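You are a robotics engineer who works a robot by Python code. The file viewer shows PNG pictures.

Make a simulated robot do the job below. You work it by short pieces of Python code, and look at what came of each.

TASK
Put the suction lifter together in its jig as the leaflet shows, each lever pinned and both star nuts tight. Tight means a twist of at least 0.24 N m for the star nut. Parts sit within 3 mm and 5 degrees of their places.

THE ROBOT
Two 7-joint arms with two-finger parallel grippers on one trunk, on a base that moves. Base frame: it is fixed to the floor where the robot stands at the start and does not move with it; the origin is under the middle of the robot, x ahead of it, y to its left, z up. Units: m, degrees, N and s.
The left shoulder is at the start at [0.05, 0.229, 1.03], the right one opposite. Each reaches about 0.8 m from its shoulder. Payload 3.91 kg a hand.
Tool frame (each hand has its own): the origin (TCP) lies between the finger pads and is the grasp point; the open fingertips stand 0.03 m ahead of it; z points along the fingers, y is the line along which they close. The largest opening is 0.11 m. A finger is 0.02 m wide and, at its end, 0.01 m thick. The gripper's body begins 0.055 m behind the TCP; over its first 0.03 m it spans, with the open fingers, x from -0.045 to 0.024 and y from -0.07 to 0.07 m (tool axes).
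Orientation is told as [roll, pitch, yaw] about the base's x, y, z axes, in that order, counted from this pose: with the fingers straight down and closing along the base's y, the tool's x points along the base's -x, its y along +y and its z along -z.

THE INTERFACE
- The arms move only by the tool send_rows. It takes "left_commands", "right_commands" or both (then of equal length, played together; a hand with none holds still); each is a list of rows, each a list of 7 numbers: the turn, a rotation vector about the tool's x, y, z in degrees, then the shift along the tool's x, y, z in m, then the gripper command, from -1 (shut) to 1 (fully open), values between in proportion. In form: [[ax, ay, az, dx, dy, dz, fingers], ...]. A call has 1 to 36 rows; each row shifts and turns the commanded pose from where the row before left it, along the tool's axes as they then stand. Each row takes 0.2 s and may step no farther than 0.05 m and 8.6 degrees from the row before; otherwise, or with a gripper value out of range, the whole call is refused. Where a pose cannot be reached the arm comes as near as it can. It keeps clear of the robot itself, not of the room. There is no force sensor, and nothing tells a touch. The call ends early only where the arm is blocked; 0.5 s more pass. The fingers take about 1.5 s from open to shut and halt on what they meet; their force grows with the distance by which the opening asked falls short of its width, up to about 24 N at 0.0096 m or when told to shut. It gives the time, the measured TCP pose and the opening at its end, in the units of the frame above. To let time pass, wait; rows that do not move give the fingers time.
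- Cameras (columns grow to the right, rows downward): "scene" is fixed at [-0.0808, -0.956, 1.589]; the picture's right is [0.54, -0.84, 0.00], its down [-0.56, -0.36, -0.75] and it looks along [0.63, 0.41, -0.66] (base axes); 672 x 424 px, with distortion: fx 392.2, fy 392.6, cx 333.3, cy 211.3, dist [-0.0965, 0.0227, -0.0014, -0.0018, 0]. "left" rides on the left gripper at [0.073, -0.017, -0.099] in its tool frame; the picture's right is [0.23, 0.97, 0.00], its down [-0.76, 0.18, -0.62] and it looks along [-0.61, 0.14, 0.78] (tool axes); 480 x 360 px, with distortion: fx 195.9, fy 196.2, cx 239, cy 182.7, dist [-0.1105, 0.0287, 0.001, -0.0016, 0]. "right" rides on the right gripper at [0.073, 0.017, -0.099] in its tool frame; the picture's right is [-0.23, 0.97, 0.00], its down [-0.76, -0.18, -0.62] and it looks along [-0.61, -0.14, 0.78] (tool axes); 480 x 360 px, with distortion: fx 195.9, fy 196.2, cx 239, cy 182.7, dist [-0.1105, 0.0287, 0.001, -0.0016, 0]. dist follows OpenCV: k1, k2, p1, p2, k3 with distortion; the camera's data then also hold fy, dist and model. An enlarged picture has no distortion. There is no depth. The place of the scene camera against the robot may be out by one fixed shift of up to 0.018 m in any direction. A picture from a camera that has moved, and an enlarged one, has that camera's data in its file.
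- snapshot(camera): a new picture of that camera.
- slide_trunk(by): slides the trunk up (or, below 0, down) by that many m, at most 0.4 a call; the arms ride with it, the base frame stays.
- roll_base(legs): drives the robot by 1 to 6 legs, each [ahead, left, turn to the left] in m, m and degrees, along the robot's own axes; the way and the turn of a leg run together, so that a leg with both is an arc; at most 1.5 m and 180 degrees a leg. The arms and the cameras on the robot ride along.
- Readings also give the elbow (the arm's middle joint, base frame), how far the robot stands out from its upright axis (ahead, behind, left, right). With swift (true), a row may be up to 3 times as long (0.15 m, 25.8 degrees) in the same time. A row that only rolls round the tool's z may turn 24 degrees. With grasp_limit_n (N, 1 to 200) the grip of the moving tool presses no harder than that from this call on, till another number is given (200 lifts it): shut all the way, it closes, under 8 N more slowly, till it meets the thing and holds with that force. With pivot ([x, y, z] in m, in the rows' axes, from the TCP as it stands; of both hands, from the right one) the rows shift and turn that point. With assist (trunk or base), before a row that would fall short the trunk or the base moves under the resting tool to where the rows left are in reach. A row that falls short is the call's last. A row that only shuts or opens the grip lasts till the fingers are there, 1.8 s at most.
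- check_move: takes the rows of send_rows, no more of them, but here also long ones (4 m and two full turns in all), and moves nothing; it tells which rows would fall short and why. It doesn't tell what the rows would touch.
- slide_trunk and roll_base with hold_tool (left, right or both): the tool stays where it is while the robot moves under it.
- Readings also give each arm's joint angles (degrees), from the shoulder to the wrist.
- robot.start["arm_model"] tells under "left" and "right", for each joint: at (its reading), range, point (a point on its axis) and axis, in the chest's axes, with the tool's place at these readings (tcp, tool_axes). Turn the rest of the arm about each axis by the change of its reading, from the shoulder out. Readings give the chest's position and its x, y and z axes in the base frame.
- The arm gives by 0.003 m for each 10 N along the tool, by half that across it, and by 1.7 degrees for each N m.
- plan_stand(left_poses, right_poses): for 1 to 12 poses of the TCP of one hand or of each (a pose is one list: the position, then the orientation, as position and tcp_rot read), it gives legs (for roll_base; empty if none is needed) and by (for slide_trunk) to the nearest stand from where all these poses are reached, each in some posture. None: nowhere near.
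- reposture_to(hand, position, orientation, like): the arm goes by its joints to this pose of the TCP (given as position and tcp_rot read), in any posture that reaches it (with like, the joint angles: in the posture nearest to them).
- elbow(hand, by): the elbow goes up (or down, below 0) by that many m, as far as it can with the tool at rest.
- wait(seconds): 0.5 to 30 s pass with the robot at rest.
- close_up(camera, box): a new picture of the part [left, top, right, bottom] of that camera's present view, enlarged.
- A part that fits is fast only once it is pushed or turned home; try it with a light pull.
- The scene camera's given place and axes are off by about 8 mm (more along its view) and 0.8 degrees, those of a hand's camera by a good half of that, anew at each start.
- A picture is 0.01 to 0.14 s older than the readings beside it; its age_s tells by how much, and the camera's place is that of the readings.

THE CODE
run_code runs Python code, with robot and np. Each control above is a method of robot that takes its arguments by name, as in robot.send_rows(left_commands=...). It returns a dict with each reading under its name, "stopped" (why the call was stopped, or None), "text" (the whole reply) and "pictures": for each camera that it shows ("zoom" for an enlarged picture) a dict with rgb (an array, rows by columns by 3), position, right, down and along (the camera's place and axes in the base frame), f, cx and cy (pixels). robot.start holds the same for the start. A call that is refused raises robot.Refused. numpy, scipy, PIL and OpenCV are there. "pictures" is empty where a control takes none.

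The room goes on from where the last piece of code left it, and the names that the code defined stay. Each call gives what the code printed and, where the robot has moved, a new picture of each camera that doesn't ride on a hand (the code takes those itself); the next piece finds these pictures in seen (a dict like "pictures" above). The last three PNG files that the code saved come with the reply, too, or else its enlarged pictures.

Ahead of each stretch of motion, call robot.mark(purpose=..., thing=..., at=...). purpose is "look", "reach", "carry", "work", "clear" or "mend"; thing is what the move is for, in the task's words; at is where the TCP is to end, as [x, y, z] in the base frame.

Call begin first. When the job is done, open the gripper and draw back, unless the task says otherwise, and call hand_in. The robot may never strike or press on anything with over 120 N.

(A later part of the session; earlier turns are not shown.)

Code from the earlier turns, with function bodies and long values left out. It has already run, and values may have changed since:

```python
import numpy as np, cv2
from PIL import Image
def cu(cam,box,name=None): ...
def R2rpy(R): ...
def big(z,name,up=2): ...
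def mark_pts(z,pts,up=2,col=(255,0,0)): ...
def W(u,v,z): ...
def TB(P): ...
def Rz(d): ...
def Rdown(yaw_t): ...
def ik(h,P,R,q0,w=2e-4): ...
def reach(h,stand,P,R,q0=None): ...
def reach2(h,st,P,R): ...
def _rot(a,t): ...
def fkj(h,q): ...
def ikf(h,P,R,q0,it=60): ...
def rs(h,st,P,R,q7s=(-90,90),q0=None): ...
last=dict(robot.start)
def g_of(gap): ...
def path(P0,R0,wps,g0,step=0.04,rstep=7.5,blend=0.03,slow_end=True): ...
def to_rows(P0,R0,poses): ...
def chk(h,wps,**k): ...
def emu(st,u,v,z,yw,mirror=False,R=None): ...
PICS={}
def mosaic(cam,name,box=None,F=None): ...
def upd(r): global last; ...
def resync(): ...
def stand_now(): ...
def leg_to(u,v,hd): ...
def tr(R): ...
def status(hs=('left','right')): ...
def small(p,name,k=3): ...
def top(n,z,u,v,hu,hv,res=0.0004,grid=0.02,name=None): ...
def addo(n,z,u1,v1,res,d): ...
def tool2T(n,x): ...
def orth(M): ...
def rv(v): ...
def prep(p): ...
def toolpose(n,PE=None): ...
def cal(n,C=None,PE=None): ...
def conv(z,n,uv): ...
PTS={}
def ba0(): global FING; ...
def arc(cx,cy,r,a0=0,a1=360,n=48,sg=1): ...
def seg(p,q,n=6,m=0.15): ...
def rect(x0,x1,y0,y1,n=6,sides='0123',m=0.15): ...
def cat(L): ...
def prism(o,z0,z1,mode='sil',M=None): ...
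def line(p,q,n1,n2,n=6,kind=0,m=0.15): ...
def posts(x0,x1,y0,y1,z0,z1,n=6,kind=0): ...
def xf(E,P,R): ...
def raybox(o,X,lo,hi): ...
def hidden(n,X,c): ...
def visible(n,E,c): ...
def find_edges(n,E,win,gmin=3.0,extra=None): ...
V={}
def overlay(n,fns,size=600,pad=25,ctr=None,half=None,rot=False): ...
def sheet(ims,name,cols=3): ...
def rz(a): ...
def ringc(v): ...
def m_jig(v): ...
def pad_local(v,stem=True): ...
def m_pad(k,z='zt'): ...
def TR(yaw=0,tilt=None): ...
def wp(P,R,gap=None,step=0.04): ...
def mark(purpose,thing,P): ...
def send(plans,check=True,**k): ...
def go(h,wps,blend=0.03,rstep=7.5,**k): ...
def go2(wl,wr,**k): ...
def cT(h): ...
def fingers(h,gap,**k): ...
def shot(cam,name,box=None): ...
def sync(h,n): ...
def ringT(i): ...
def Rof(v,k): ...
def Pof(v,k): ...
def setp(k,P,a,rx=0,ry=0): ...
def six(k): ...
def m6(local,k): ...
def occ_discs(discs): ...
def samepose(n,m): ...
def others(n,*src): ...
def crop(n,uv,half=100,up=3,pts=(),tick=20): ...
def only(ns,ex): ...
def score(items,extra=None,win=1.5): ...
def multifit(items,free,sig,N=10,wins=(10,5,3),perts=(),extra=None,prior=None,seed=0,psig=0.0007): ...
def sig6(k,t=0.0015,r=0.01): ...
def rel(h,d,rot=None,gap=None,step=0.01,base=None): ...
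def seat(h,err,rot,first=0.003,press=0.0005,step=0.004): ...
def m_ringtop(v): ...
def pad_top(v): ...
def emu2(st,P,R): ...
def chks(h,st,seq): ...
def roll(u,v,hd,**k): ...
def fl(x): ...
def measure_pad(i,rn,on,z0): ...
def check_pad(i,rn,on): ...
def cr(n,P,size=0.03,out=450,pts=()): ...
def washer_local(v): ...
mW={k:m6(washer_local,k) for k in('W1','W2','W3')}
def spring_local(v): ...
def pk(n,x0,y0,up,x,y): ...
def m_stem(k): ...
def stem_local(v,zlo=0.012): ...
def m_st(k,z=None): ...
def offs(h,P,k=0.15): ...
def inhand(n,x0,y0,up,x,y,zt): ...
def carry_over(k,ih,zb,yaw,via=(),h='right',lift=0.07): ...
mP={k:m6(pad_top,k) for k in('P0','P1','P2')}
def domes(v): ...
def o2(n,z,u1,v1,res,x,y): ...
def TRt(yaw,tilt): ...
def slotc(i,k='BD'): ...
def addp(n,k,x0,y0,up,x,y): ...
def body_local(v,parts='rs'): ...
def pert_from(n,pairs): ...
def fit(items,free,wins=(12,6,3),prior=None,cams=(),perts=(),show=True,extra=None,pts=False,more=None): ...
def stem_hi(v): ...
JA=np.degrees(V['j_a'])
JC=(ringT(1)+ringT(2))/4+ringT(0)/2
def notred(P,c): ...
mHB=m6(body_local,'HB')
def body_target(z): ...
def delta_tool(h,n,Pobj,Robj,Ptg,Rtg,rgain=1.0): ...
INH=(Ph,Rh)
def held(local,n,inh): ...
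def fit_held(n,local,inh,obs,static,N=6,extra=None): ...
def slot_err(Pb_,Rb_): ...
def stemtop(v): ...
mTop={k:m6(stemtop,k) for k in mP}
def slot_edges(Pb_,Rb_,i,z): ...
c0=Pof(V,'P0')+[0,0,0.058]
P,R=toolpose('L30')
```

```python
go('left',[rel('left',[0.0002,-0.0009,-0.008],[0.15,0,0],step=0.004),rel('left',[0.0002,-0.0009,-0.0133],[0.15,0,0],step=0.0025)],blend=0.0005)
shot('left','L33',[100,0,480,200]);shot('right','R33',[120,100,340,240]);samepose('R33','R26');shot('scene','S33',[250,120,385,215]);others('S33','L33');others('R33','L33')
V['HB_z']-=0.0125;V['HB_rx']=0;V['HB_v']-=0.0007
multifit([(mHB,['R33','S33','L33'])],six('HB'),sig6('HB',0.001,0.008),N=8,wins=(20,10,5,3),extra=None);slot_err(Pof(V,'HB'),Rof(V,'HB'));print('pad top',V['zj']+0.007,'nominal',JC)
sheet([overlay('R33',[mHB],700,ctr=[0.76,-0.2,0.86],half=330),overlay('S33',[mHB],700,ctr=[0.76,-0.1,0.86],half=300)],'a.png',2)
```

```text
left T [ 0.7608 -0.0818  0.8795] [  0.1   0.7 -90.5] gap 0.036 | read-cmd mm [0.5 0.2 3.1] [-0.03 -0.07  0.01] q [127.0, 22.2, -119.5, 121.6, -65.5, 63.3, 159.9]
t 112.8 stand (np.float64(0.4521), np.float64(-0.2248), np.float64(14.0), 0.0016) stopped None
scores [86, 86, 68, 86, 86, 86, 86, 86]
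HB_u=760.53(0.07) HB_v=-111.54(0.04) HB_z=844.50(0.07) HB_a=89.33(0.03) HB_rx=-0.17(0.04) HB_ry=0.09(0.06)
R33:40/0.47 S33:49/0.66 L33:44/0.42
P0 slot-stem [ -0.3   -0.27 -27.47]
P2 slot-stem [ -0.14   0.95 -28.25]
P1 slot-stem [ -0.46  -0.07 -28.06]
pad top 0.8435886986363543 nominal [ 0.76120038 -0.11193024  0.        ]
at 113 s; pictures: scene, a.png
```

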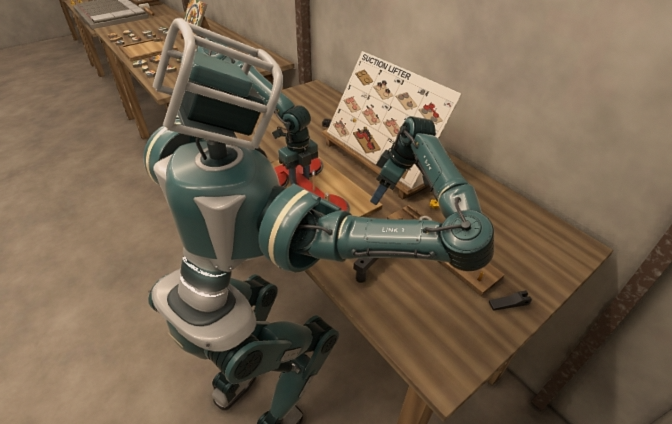

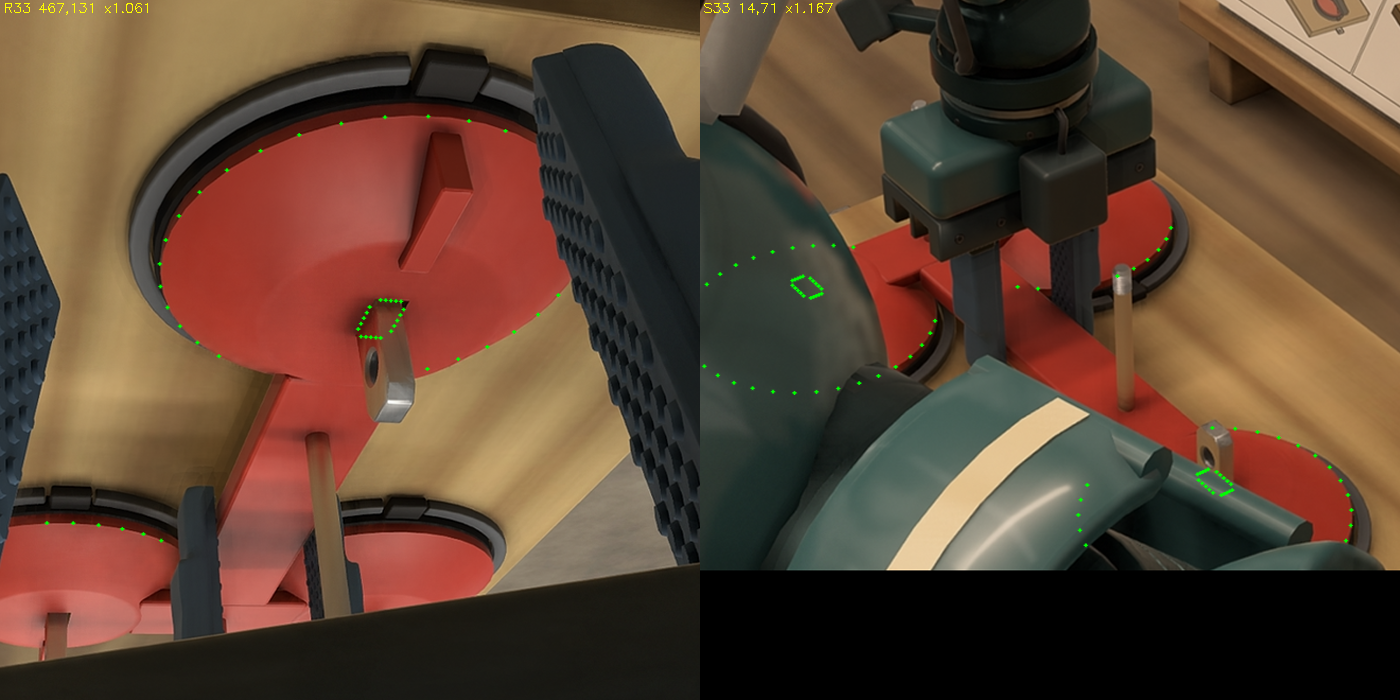

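```python
mark('clear','red body',[0.69,0.20,1.0])
fingers('left',0.06)
Pw=Pof(V,'W1');Pw[2]=V['W1_z']-0.003-0.002+0.03;o=np.array([0.0012,0,-0.0003]);Rw=TR(-270+JA)
wl=[rel('left',[0,0,0.11],step=0.03),wp([0.69,0.20,1.0],TR(270),0.06)]
wr=[wp(Pw-o+[-0.01,0,0.085],Rw,0.05,0.03),wp(Pw-o+[0,0,0.022],Rw,0.048,0.015)]
mark('reach','first washer',Pw)
go2(wl,wr)
shot('left','L34');shot('right','R34',[100,30,400,240]);shot('scene','S34',[225,100,385,215])
small(PICS['L34'],'a.png');small(PICS['R34'],'b.png',2)
```

```text
left T [ 0.7613 -0.0819  0.8764] [  0.1   0.7 -90.5] gap 0.06 | read-cmd mm [ 1.   0.1 -0. ] [-0.03 -0.07  0.01] q [126.7, 22.1, -119.8, 121.6, -65.9, 63.0, 160.1]
t 113.6 stand (np.float64(0.4521), np.float64(-0.2248), np.float64(14.0), 0.0014) stopped None
left T [0.6914 0.2008 1.0011] [ -0.2   0.2 -90.2] gap 0.06 | read-cmd mm [1.4 0.8 1.1] [ 0.2  0.2 -0.2] q [145.1, 76.8, -119.0, 117.0, -67.9, 107.1, 116.4]
right T [ 0.946  -0.4373  0.8937] [ 0.2 -0.2 89.3] gap 0.0483 | read-cmd mm [-0.3 -0.9  0.9] [ 0.2   0.2  -0.16] q [123.9, 62.7, -122.5, 106.5, -75.9, 84.2, 143.2]
t 116.4 stand (np.float64(0.4521), np.float64(-0.2248), np.float64(14.0), 0.0011) stopped None
at 116 s; pictures: scene, a.png, b.png
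```

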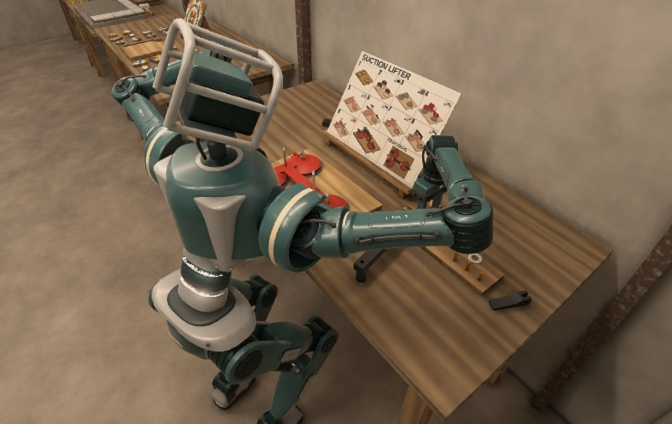

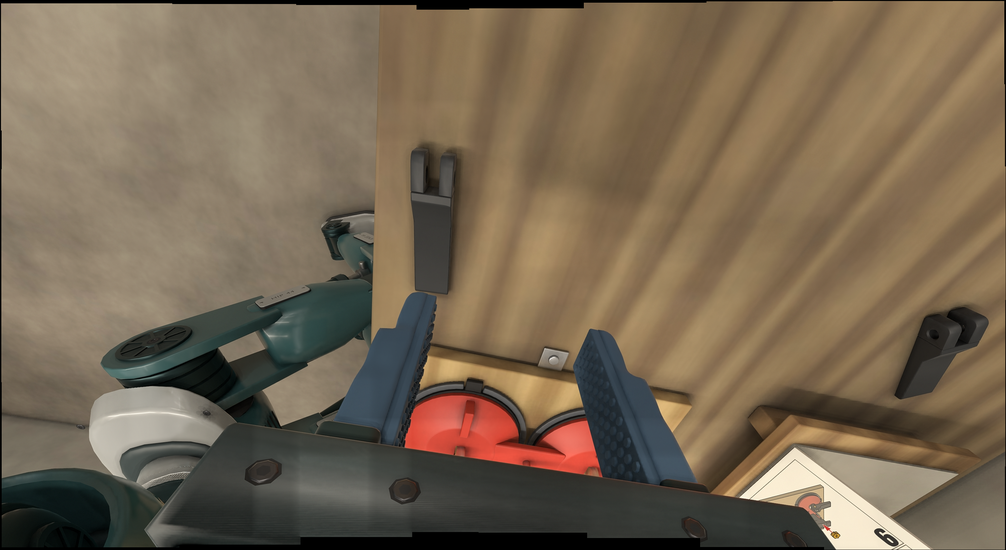

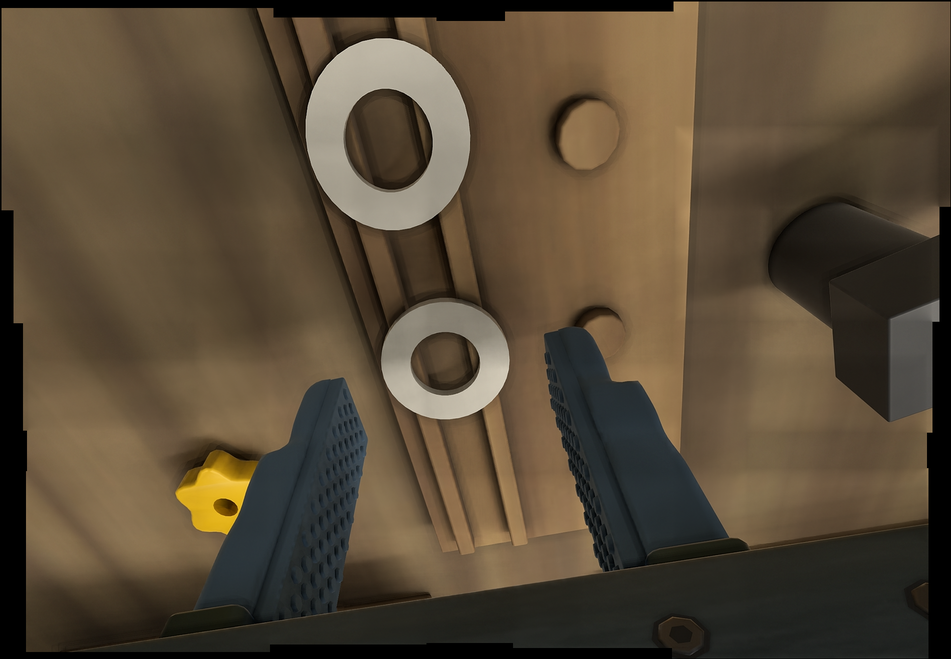

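```python
multifit([(m_ringtop,['L34'])],[],{},N=6,perts=['L34'],psig=0.001,extra=notred)
multifit([(mHB,['S34','L34'])],six('HB'),sig6('HB',0.0005,0.003),N=5,wins=(6,3));slot_err(Pof(V,'HB'),Rof(V,'HB'))
multifit([(mW['W1'],['R34']),(mW['W2'],['R34'])],[],{},N=6,perts=['R34'],psig=0.001,wins=(15,8,3))
Pt_,Rt_=toolpose('R34');d=Pw-Pt_;print(d)
go('right',[rel('right',[d[0],d[1],d[2]*0.4],None,0.045,0.008),rel('right',d,None,0.045,0.006)],blend=0.003)
shot('right','R35',[170,60,320,200])
multifit([(mW['W1'],['R35'])],[],{},N=6,perts=['R35'],psig=0.001,wins=(15,8,3))
P,R=toolpose('R35');print('washer in tool',(R.T@(Pof(V,'W1')-P)*1000).round(2))
sheet([overlay('R35',[mW['W1']],600,pad=130)],'a.png')
```

```text
scores [24, 25, 25, 24, 24, 25]
{'L34': [0.1, 0.1, 0.0]}
L34:41/0.75
scores [71, 71, 70, 73, 70]
HB_u=760.40(0.28) HB_v=-111.85(0.27) HB_z=844.46(0.28) HB_a=89.46(0.11) HB_rx=0.05(0.11) HB_ry=0.22(0.16)
S34:83/0.22 L34:14/0.08
P0 slot-stem [ -0.12  -0.66 -27.95]
P2 slot-stem [ -0.47   0.71 -28.01]
P1 slot-stem [ -0.79  -0.61 -27.5 ]
scores [92, 92, 92, 92, 92, 92]
{'R34': [0.4, -0.0, 0.0]}
R34:60/0.45 R34:60/0.41
[ 0.00145943  0.00173006 -0.02276675]
right T [ 0.9492 -0.4353  0.8696] [ 0.2 -0.2 89.3] gap 0.0456 | read-cmd mm [ 1.5 -0.7 -0.4] [ 0.2   0.2  -0.16] q [120.8, 62.3, -123.3, 106.4, -77.9, 81.0, 143.6]
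t 117.6 stand (np.float64(0.4521), np.float64(-0.2248), np.float64(14.0), 0.0011) stopped None
scores [46, 46, 46, 46, 46, 46]
{'R35': [0.0, -0.3, -0.1]}
R35:60/0.44
washer in tool [ 0.83  1.26 23.82]
at 118 s; pictures: scene, a.png
```

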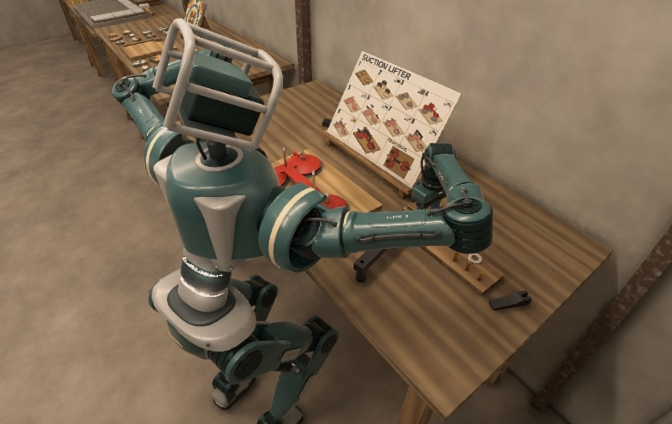

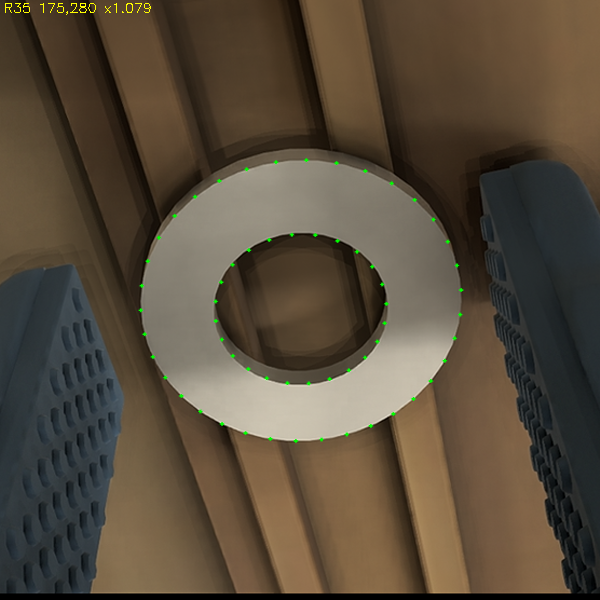

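```python
setp('BD',Pof(V,'HB'),V['HB_a']);V['BD_z']=0.8445;V['BD_u']=0.7605;V['BD_v']=-0.1116;V['BD_a']=np.radians(89.36)
for k,i in(('P0',0),('P2',1),('P1',2)):
    s=slotc(i);V[k+'_u'],V[k+'_v']=s[:2];print(k,s.round(4))
V['sh']=0.0562;ZST=V['P0_z']+V['sh'];ZD=V['BD_z']+V['bh'];print(ZST,ZD)
fingers('right',0,grasp_limit_n=10)
assert 0.032<last['right_finger_gap']<0.038
ih=np.array([0.0008,0,0.0238])
mark('carry','first washer',[V['P2_u'],V['P2_v'],0.897])
carry_over('P2',ih,ZST+0.027+0.005,-140,via=[wp([0.87,-0.22,0.965],TR(-205),None,0.04)],lift=0.085)
shot('right','R36',[110,0,370,230])
def stem_up(v): return stem_local(v,0.034)
mST={k:m6(stem_up,k) for k in mP}
def body_rim(v): return body_local(v,'r')
mRim=m6(body_rim,'BD')
def meas_washer(n,k,ih):
    multifit([(m_ringtop,[n]),(mRim,[n])],[],{},N=6,perts=[n],psig=0.001)
    P,R=toolpose(n);setp('HW',P+R@ih,0);mHW=m6(washer_local,'HW')
    multifit([(mHW,[n])],six('HW'),sig6('HW',0.0007,0.02),N=5,wins=(15,8,3),prior={'HW_a':(0,0.001),'HW_rx':(0,0.05),'HW_ry':(0,0.05)})
    e=Pof(V,'HW')-Pof(V,k)-[0,0,V['sh']+0.003];print('washer bottom - stem top',(e*1000).round(2),'in tool',(R.T@(Pof(V,'HW')-P)*1000).round(2))
    sheet([overlay(n,[mHW,mST[k],m_ringtop,mRim],600,ctr=Pof(V,k)+[0,0,0.03],half=600),overlay(n,[mHW,mST[k]],600,ctr=Pof(V,k)+[0,0,0.055],half=230)],'a.png',2);return e
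e=meas_washer('R36','P2',ih)
```

```text
P0 [ 0.7592 -0.2241  0.8654]
P2 [8.288e-01 1.000e-04 8.654e-01]
P1 [0.6947 0.0016 0.8654]
0.8937886986363544 0.8654139502479558
right T [ 0.9492 -0.4354  0.8695] [ 0.2 -0.2 89.3] gap 0.0341 | read-cmd mm [ 1.5 -0.8 -0.5] [ 0.2   0.2  -0.16] q [120.8, 62.3, -123.3, 106.5, -77.9, 81.0, 143.6]
t 118.7 stand (np.float64(0.4521), np.float64(-0.2248), np.float64(14.0), 0.0011) stopped None
right T [ 8.265e-01 -1.000e-04  9.271e-01] [-1.000e-01  1.000e-01 -1.402e+02] gap 0.0341 | read-cmd mm [0.1 0.  1.2] [ 0.14 -0.01 -0.2 ] q [108.0, -9.0, -96.2, 70.3, -70.2, 87.6, 52.0]
t 124.0 stand (np.float64(0.4521), np.float64(-0.2248), np.float64(14.0), 0.0013) stopped None
scores [74, 73, 74, 73, 36, 41]
{'R36': [0.2, -0.6, -0.1]}
R36:80/0.56 R36:32/0.66
scores [40, 40, 26, 40, 40]
HW_u=827.65(0.28) HW_v=0.25(0.15) HW_z=903.81(0.57) HW_a=0.00(0.06) HW_rx=0.62(0.62) HW_ry=-0.59(0.60)
R36:52/0.38
washer bottom - stem top [-1.17  0.11  7.02] in tool [ 0.71 -0.16 23.02]
at 124 s; pictures: scene, a.png
```

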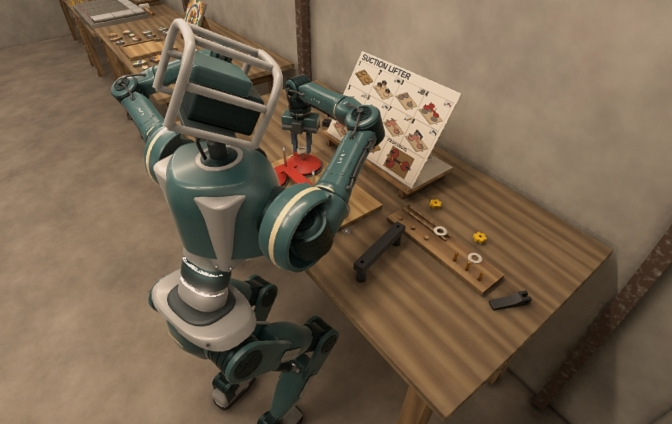

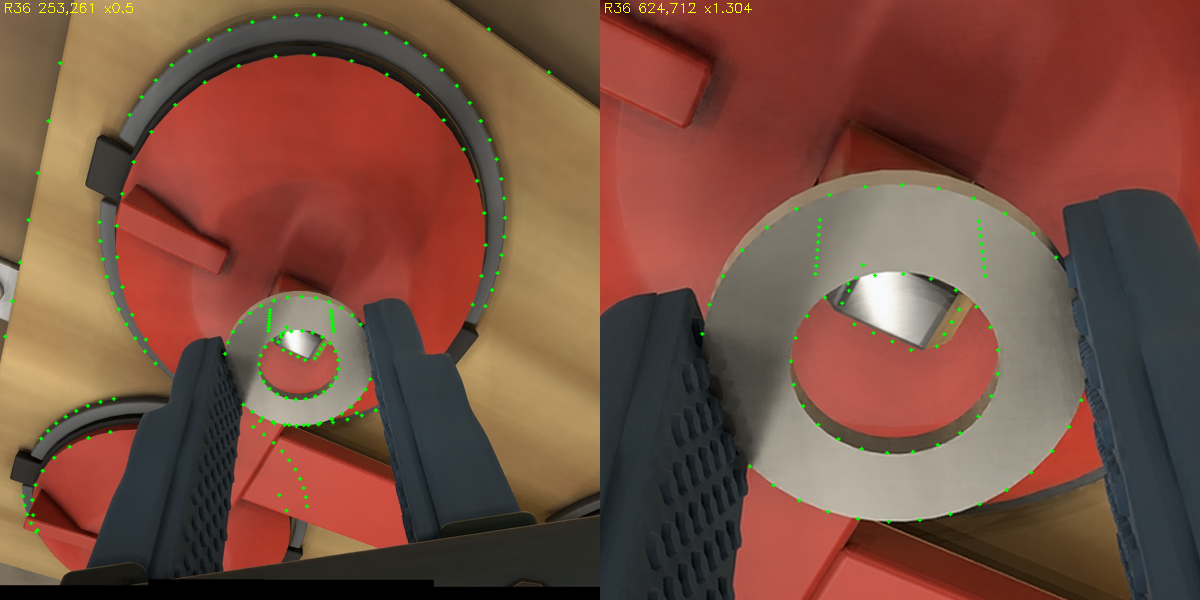

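```python
V['stp']=0.0051
def lower_washer(n,e,tip=0.001):
    dz=toolpose(n)[0][2]-(ZD+0.030+tip)
    go('right',[rel('right',[-e[0],-e[1],-0.003],step=0.003),rel('right',[-e[0],-e[1],-0.014],step=0.004),rel('right',[-e[0],-e[1],-dz],step=0.006)],blend=0.001)
    z=cu('right',[180,80,310,200]);Image.fromarray(z['rgb']).save('a.png')
lower_washer('R36',e*[0.85,1,1]-[0,0.0003,0])
```

```text
right T [ 0.8288 -0.0009  0.8968] [-1.000e-01  1.000e-01 -1.403e+02] gap 0.0341 | read-cmd mm [ 1.4 -0.9  1.3] [ 0.14 -0.01 -0.3 ] q [105.2, -8.9, -98.4, 71.6, -72.3, 84.7, 52.6]
t 125.8 stand (np.float64(0.4521), np.float64(-0.2248), np.float64(14.0), 0.0013) stopped None
at 126 s; pictures: scene, a.png
```

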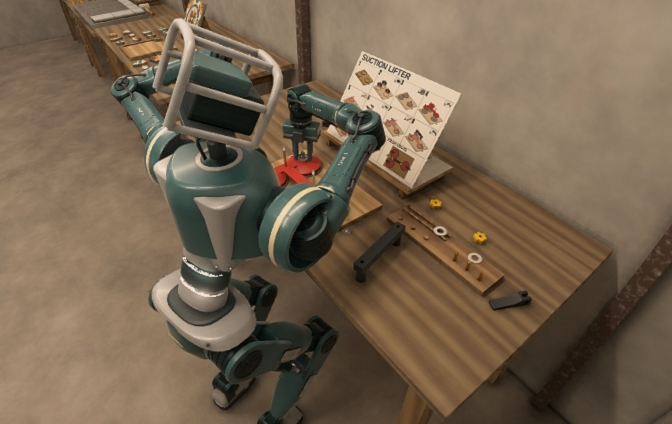

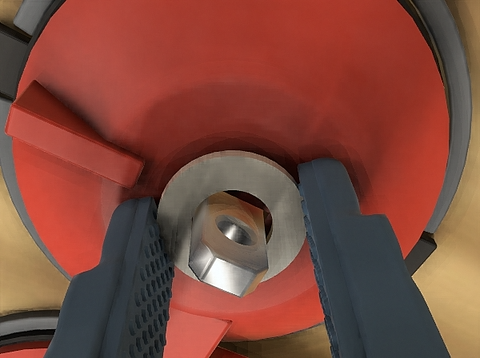

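```python
mark('clear','first washer',[V['P2_u'],V['P2_v'],0.965])
fingers('right',0.046)
Pw=Pof(V,'W2');Pw[2]=V['W2_z']-0.003-0.0015+0.03;o=np.array([0.0015,-0.0005,0]);Rw=TR(-90+JA)
mark('reach','second washer',Pw)
go('right',[rel('right',[0,0,0.065],step=0.025),wp([0.87,-0.22,0.965],TR(-115),None,0.04),wp(Pw-o+[-0.005,0,0.075],Rw,0.045,0.04),wp(Pw-o+[0,0,0.014],Rw,None,0.018)])
shot('right','R37',[170,60,320,200]);shot('scene','S37',[250,130,362,200])
multifit([(mW['W2'],['R37'])],[],{},N=6,perts=['R37'],psig=0.001,wins=(15,8,3))
P,R=toolpose('R37');d=Pw-P;print(d)
sheet([overlay('R37',[mW['W2']],500,pad=130),cr('S37',Pof(V,'P2')+[0,0,0.03],0.04,500)],'a.png',2)
```

```text
right T [ 0.8288 -0.0009  0.8969] [-1.000e-01  1.000e-01 -1.403e+02] gap 0.0458 | read-cmd mm [ 1.4 -0.9  1.4] [ 0.14 -0.01 -0.3 ] q [105.3, -8.9, -98.4, 71.6, -72.3, 84.7, 52.6]
t 126.4 stand (np.float64(0.4521), np.float64(-0.2248), np.float64(14.0), 0.0013) stopped None
right T [ 0.9458 -0.493   0.8853] [ -0.2   0.3 -90.6] gap 0.0458 | read-cmd mm [ 0.4 -2.1  0.3] [ 0.3   0.2  -0.06] q [101.1, 73.7, -95.0, 105.9, -85.1, 94.5, -43.2]
t 130.7 stand (np.float64(0.4521), np.float64(-0.2248), np.float64(14.0), 0.0014) stopped None
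scores [48, 48, 48, 48, 48, 12]
{'R37': [1.0, 0.4, -0.1]}
R37:60/0.39
[ 0.00052052  0.00084934 -0.01370812]
at 131 s; pictures: scene, a.png
```

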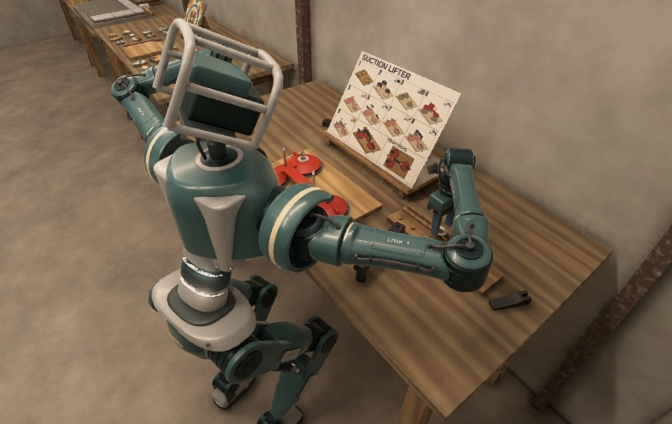

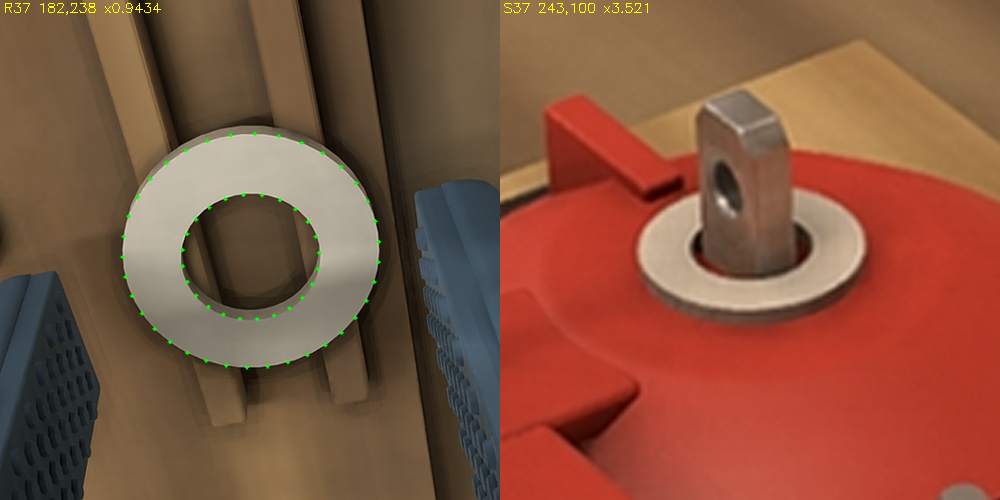

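```python
go('right',[rel('right',[d[0],d[1],d[2]*0.4],None,None,0.006),rel('right',d,None,None,0.005)],blend=0.002)
fingers('right',0,grasp_limit_n=10)
assert 0.032<last['right_finger_gap']<0.038
ih=np.array([0.0,0,0.025])
mark('carry','second washer',[V['P1_u'],V['P1_v'],0.897])
R=TR(-140);T=np.array([V['P1_u'],V['P1_v'],ZST+0.028+0.004]);T=T-offs('right',T)
go('right',[rel('right',[0,0,0.012],step=0.012),rel('right',[-0.01,0.01,0.1],step=0.03),wp([0.80,-0.24,0.995],TR(-115),None,0.04),wp(T+[0,-0.005,0.065],R,None,0.04),wp(T+[0,0,0.005],R,None,0.02),wp(T,R,None,0.005)],blend=0.025)
shot('right','R38',[110,0,370,230])
e=meas_washer('R38','P1',ih)
```

```text
right T [ 0.9452 -0.4922  0.8711] [ -0.2   0.2 -90.7] gap 0.0458 | read-cmd mm [-0.7 -2.1 -0.2] [ 0.2   0.2  -0.16] q [101.7, 73.7, -98.5, 106.1, -85.7, 91.6, -43.2]
t 131.7 stand (np.float64(0.4521), np.float64(-0.2248), np.float64(14.0), 0.0013) stopped None
right T [ 0.9457 -0.4923  0.8709] [  0.2   0.1 -90.7] gap 0.0341 | read-cmd mm [-0.3 -2.3 -0.4] [ 0.1  -0.2  -0.16] q [101.8, 73.6, -98.4, 106.4, -86.1, 91.7, -42.9]
t 132.9 stand (np.float64(0.4521), np.float64(-0.2248), np.float64(14.0), 0.0013) stopped None
right T [6.951e-01 8.000e-04 9.270e-01] [-1.0e-01  1.0e-01 -1.4e+02] gap 0.0341 | read-cmd mm [ 2.2 -1.3  1.2] [ 0.14 -0.01  0.  ] q [118.1, -14.0, -96.7, 87.8, -61.7, 78.4, 71.1]
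t 137.8 stand (np.float64(0.4521), np.float64(-0.2248), np.float64(14.0), 0.001) stopped None
scores [58, 59, 59, 58, 26, 25]
{'R38': [0.3, 0.3, 0.1]}
R38:61/0.40 R38:24/0.86
scores [25, 25, 25, 39, 25]
HW_u=695.53(0.26) HW_v=1.53(0.14) HW_z=902.21(0.53) HW_a=-0.00(0.06) HW_rx=0.67(0.62) HW_ry=-0.04(0.58)
R38:52/0.30
washer bottom - stem top [ 0.84 -0.11  5.42] in tool [ 0.46 -0.17 24.68]
at 138 s; pictures: scene, a.png
```

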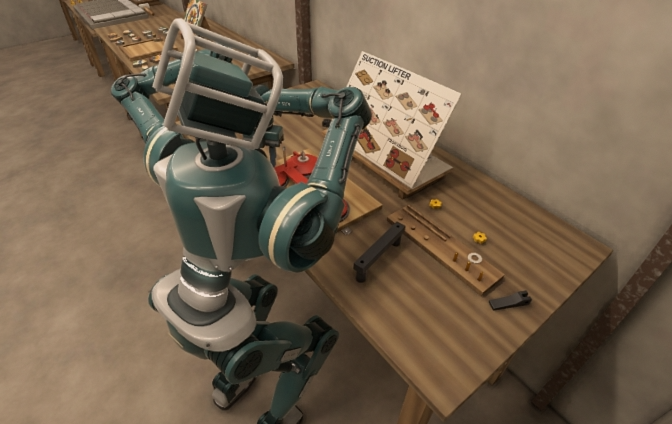

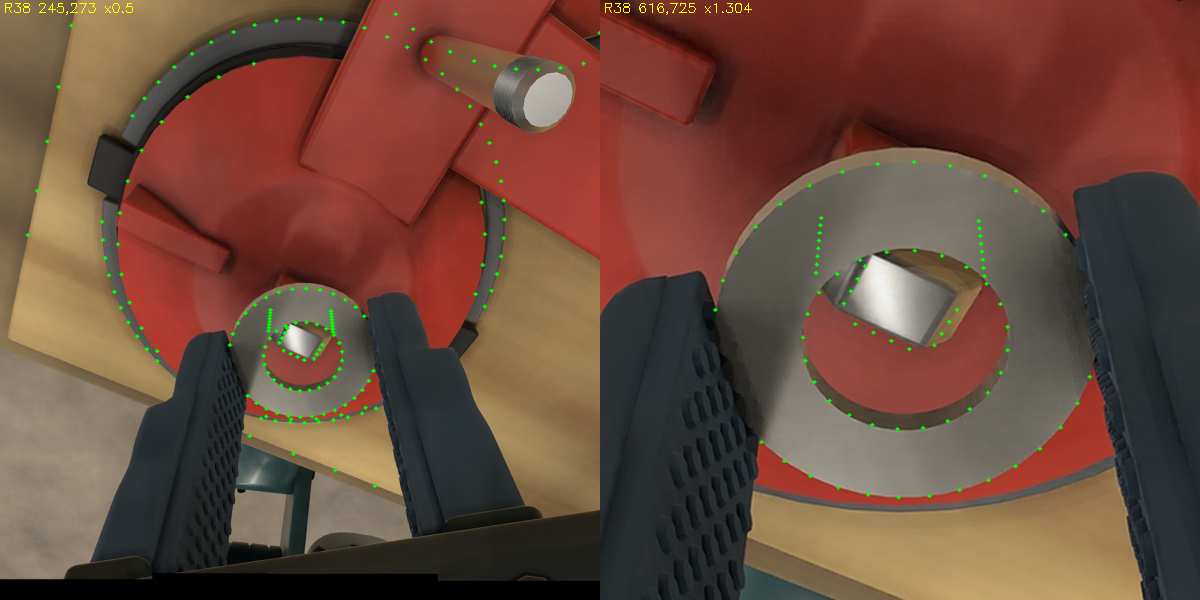

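```python
lower_washer('R38',np.array([0.0003,-0.0004,0]))
```

```text
right T [0.6943 0.0017 0.8973] [-1.0e-01  2.0e-01 -1.4e+02] gap 0.0341 | read-cmd mm [ 1.7 -0.8  2. ] [ 0.21 -0.09  0.  ] q [115.7, -15.0, -99.7, 89.1, -64.1, 75.0, 72.2]
t 139.5 stand (np.float64(0.4521), np.float64(-0.2248), np.float64(14.0), 0.001) stopped None
at 140 s; pictures: scene, a.png
```

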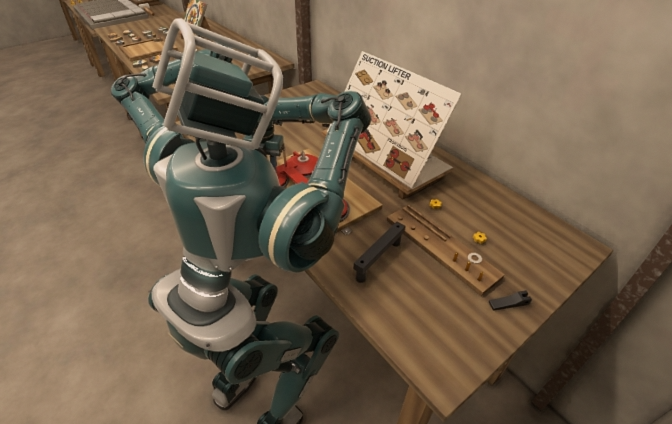

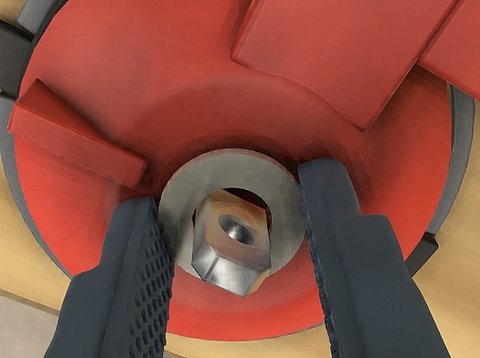

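```python
print({k:PTS[k].round(4) for k in('tFL','tFR','tBR','peg','p2','p3')})
mark('clear','second washer',[V['P1_u'],V['P1_v'],0.99])
fingers('right',0.046)
V['W3_z']=0.8375
Pw=Pof(V,'W3');Pw[2]=0.8345+0.0005+0.03;o=np.array([0.001,-0.0005,0]);Rw=TR(-180+JA)
mark('reach','third washer',Pw)
go('right',[rel('right',[0,0,0.095],step=0.03),wp([0.82,-0.3,0.99],TR(-160),None,0.045),wp(Pw-o+[0,0,0.075],Rw,0.046,0.04),wp(Pw-o+[0,0,0.016],Rw,None,0.018),wp(Pw-o+[0,0,0.010],Rw,None,0.005)],blend=0.025)
shot('right','R39',[130,60,350,230]);shot('left','L39',[180,150,320,240]);samepose('L39','L34')
P,R=toolpose('R39');setp('HW',Pof(V,'W3'),0);mHW=m6(washer_local,'HW')
multifit([(mHW,['R39'])],six('HW')[:3],sig6('HW',0.001),N=6,wins=(15,8,3))
print('washer in tool',(R.T@(Pof(V,'HW')-P)*1000).round(2))
for n,k in(('R35','W1'),('R37','W2')):
    setp('HX',Pof(V,k),0);fit([(m6(washer_local,'HX'),[n])],six('HX')[:3],wins=(4,3));print(Pof(V,'HX')-Pof(V,k))
sheet([overlay('R39',[mHW],600,pad=260),cr('L39',Pof(V,'P1')+[0,0,0.03],0.04,600)],'a.png',2)
```

```text
{'tFL': array([ 0.8793, -0.351 ,  0.8344]), 'tFR': array([ 0.8766, -0.691 ,  0.8339]), 'tBR': array([ 0.9655, -0.6916,  0.8345]), 'peg': array([ 0.9031, -0.4808,  0.8399]), 'p2': array([ 0.9014, -0.6211,  0.8625]), 'p3': array([ 0.9004, -0.6609,  0.8628])}
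right T [0.6942 0.0016 0.8973] [-1.0e-01  2.0e-01 -1.4e+02] gap 0.046 | read-cmd mm [ 1.6 -0.8  2. ] [ 0.21 -0.09  0.  ] q [115.7, -15.0, -99.7, 89.1, -64.1, 75.0, 72.3]
t 140.1 stand (np.float64(0.4521), np.float64(-0.2248), np.float64(14.0), 0.001) stopped None
right T [ 0.9502 -0.6093  0.8739] [-1.000e-01 -1.000e-01  1.792e+02] gap 0.046 | read-cmd mm [ 1.7  0.1 -1.1] [ 0.1   0.1  -0.26] q [111.5, 84.6, -107.3, 97.0, -87.4, 93.8, 26.8]
t 145.3 stand (np.float64(0.4521), np.float64(-0.2248), np.float64(14.0), 0.0013) stopped None
scores [48, 48, 48, 48, 48, 48]
HW_u=949.02(0.14) HW_v=-609.74(0.05) HW_z=837.04(0.26)
R39:60/0.25
washer in tool [-1.14  0.26 36.62]
HX_u=947.43(0.05) HX_v=-436.36(0.14) HX_z=845.46(0.23)
R35:60/0.39
[ 5.85077986e-07  1.07532143e-05 -1.41423138e-05]
HX_u=946.90(0.05) HX_v=-491.43(0.14) HX_z=845.50(0.27)
R37:60/0.42
[-9.64903156e-06 -2.26796078e-05 -3.95401444e-05]
at 145 s; pictures: scene, a.png
```

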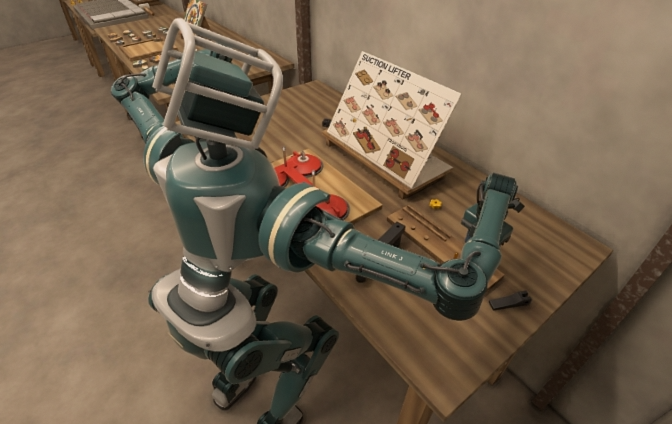

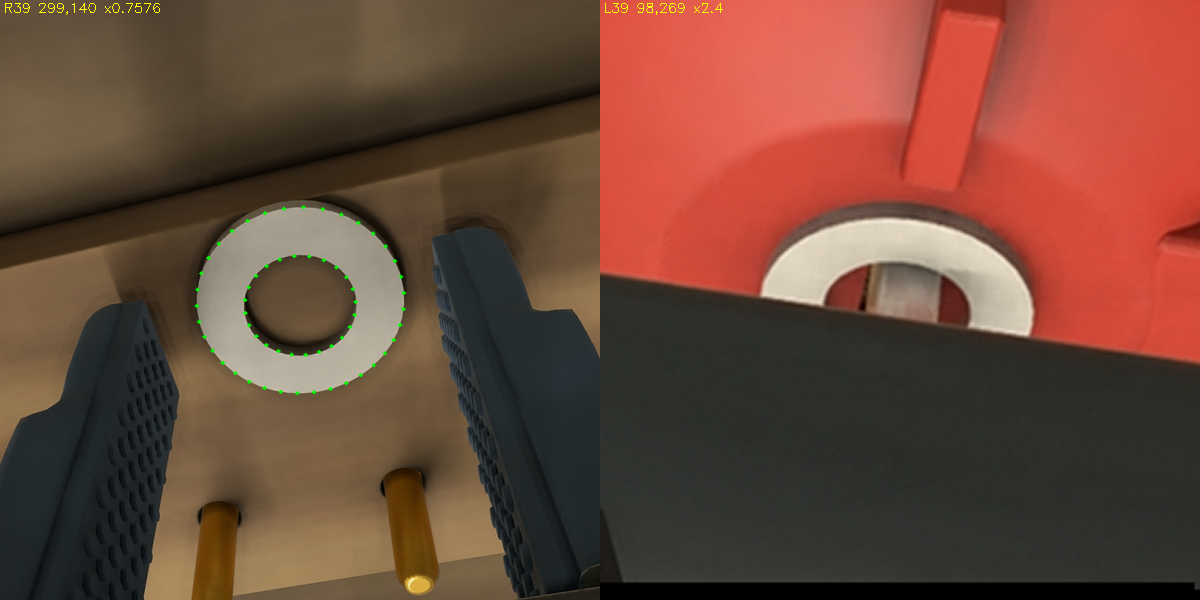

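```python
go('right',[rel('right',[-0.0008,0,-0.0094],None,0.044,0.004)])
shot('right','R40',[170,70,320,200])
P,R=toolpose('R40');setp('HW',P+R@[0,0,0.027],0)
multifit([(mHW,['R40'])],six('HW')[:3],sig6('HW',0.001),N=6,wins=(15,8,3))
ih=R.T@(Pof(V,'HW')-P);print('washer in tool',(ih*1000).round(2))
sheet([overlay('R40',[mHW],500,pad=130)],'a.png',2)
```

```text
right T [ 0.9489 -0.6104  0.8655] [-1.000e-01  0.000e+00  1.792e+02] gap 0.0448 | read-cmd mm [ 1.2 -1.  -0.1] [ 0.1  -0.   -0.26] q [110.5, 85.0, -107.6, 97.4, -87.8, 92.5, 26.8]
t 146.5 stand (np.float64(0.4521), np.float64(-0.2248), np.float64(14.0), 0.0013) stopped None
scores [47, 47, 47, 47, 47, 47]
HW_u=948.89(0.13) HW_v=-610.20(0.05) HW_z=837.35(0.23)
R40:60/0.28
washer in tool [ 0.04 -0.31 28.11]
at 147 s; pictures: scene, a.png
```

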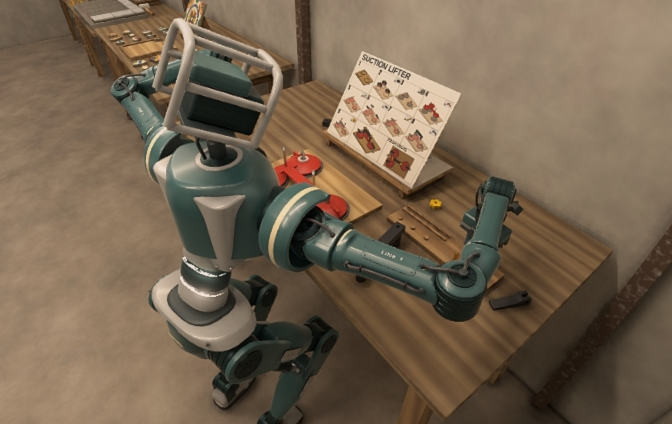

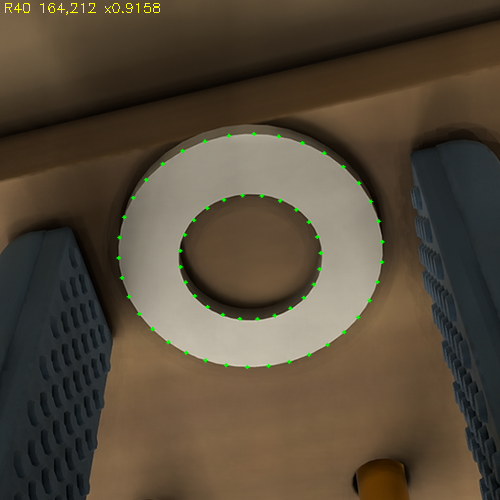

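```python
go('right',[rel('right',[0,0,-0.0009])])
fingers('right',0,grasp_limit_n=10)
assert 0.032<last['right_finger_gap']<0.038
mark('carry','third washer',[V['P0_u'],V['P0_v'],0.897])
go('right',[rel('right',[0,0,0.006],step=0.004),rel('right',[0,0,0.05],step=0.02)])
shot('right','R41',[170,70,320,200])
P,R=toolpose('R41');setp('HW',P+R@[0,0,0.0275],0)
multifit([(mHW,['R41'])],six('HW'),sig6('HW',0.0007,0.02),N=5,wins=(15,8,3),prior={'HW_a':(0,0.001),'HW_rx':(0,0.05),'HW_ry':(0,0.05)})
ih=R.T@(Pof(V,'HW')-P);print('washer in tool',(ih*1000).round(2))
sheet([overlay('R41',[mHW],500,pad=130)],'a.png',2)
```

```text
right T [ 0.9488 -0.6104  0.8655] [  0.    0.  179.2] gap 0.0445 | read-cmd mm [ 1.1 -1.   0.8] [ 0.    0.   -0.26] q [110.5, 85.0, -107.6, 97.5, -87.9, 92.5, 26.8]
t 146.9 stand (np.float64(0.4521), np.float64(-0.2248), np.float64(14.0), 0.0013) stopped None
right T [ 0.9487 -0.6107  0.8655] [-1.000e-01  0.000e+00  1.792e+02] gap 0.0351 | read-cmd mm [ 1.  -1.3  0.8] [ 0.1  -0.   -0.26] q [110.4, 85.0, -107.5, 97.4, -87.9, 92.6, 26.8]
t 148.3 stand (np.float64(0.4521), np.float64(-0.2248), np.float64(14.0), 0.0013) stopped None
right T [ 0.9476 -0.6105  0.9143] [ -0.2  -0.2 179.2] gap 0.035 | read-cmd mm [-0.2 -1.2 -0.4] [ 0.2   0.2  -0.26] q [113.8, 83.9, -102.7, 95.9, -86.2, 100.6, 26.7]
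t 149.7 stand (np.float64(0.4521), np.float64(-0.2248), np.float64(14.0), 0.0013) stopped None
scores [40, 40, 40, 40, 40]
HW_u=947.99(0.30) HW_v=-610.37(0.09) HW_z=885.78(0.58) HW_a=0.00(0.06) HW_rx=0.25(0.56) HW_ry=-0.26(0.71)
R41:52/0.42
washer in tool [ 0.37 -0.11 27.84]
at 150 s; pictures: scene, a.png
```

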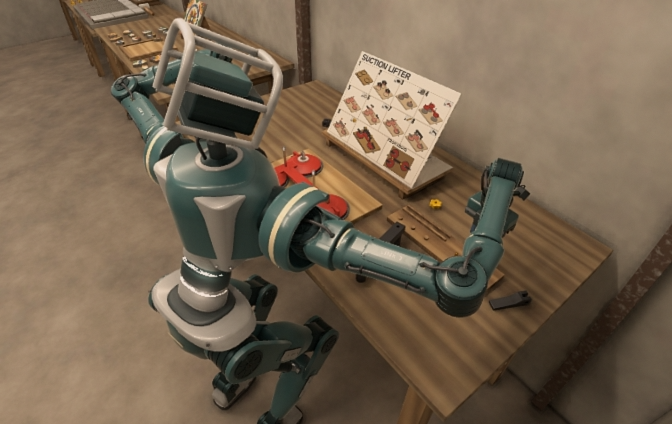

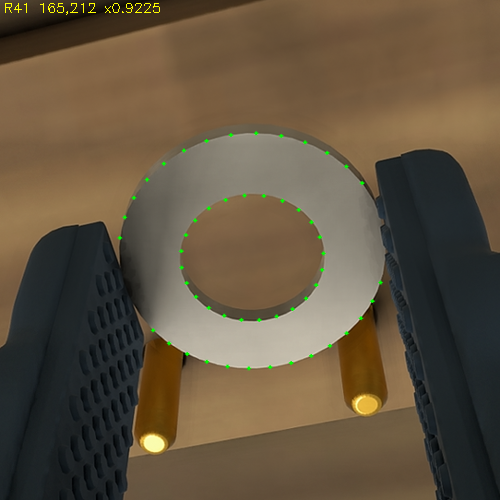

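```python
TIP=0.031
R=TR(-140);T=np.array([V['P0_u'],V['P0_v'],ZST+0.031+0.004])-R@[ih[0],ih[1],0];T=T-offs('right',T)
go('right',[rel('right',[-0.02,0.03,0.045],step=0.03),wp(T+[0.005,-0.015,0.035],R,None,0.04),wp(T+[0,0,0.005],R,None,0.015),wp(T,R,None,0.005)],blend=0.025)
shot('right','R42',[110,0,370,230])
e=meas_washer('R42','P0',ih)
```

```text
right T [ 0.7592 -0.2248  0.9278] [ 1.000e-01  1.000e-01 -1.402e+02] gap 0.0355 | read-cmd mm [ 1.5 -0.7 -0.5] [-0.01 -0.14 -0.2 ] q [115.5, 31.1, -95.8, 127.0, -68.1, 83.3, 67.5]
t 152.9 stand (np.float64(0.4521), np.float64(-0.2248), np.float64(14.0), 0.0002) stopped None
scores [54, 54, 55, 52, 32, 30]
{'R42': [0.2, -0.2, 1.2]}
R42:58/0.46 R42:22/0.67
scores [25, 25, 25, 38, 25]
HW_u=759.55(0.29) HW_v=-224.77(0.18) HW_z=901.83(0.63) HW_a=-0.00(0.06) HW_rx=0.22(0.63) HW_ry=-0.54(0.69)
R42:53/0.49
washer bottom - stem top [ 0.3  -0.68  5.05] in tool [ 0.59 -0.19 27.54]
at 153 s; pictures: scene, a.png
```

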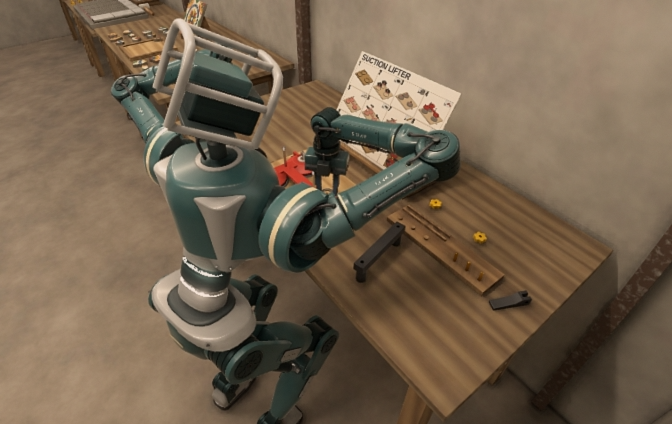

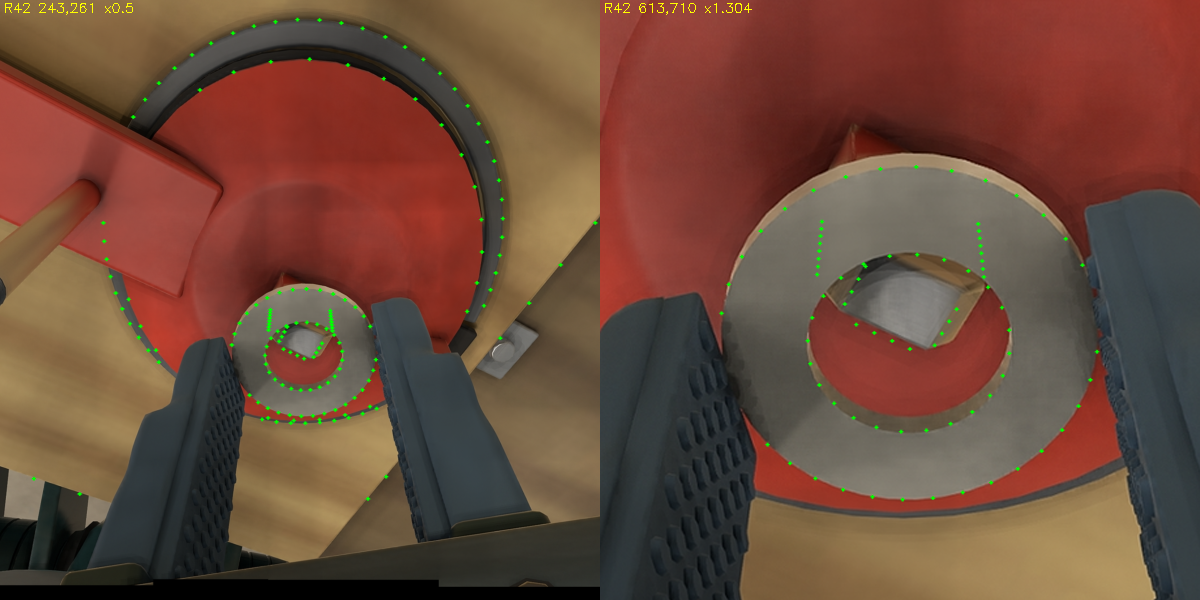

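```python
lower_washer('R42',np.array([0.0,-0.0006,0]),tip=0.0025)
LV1=[0.92,-0.745,0.83];LV2=[0.635,0.2,0.83];LV3=[1.07,0.19,0.83]
sheet([cr('L0',LV2,0.06,600),cr('L2',LV2,0.06,600),cr('L7',LV2,0.06,600),cr('L34',LV2,0.06,600),cr('L34',LV3,0.07,600),cr('S0',LV1,0.06,600)],'b.png')
```

```text
right T [ 0.758  -0.2245  0.8978] [ 1.000e-01  1.000e-01 -1.403e+02] gap 0.0355 | read-cmd mm [ 0.3 -1.   0.9] [-0.01 -0.14 -0.3 ] q [112.2, 30.4, -98.9, 128.5, -73.3, 80.5, 69.3]
t 154.7 stand (np.float64(0.4521), np.float64(-0.2248), np.float64(14.0), 0.0002) stopped None
at 155 s; pictures: scene, a.png, b.png
```

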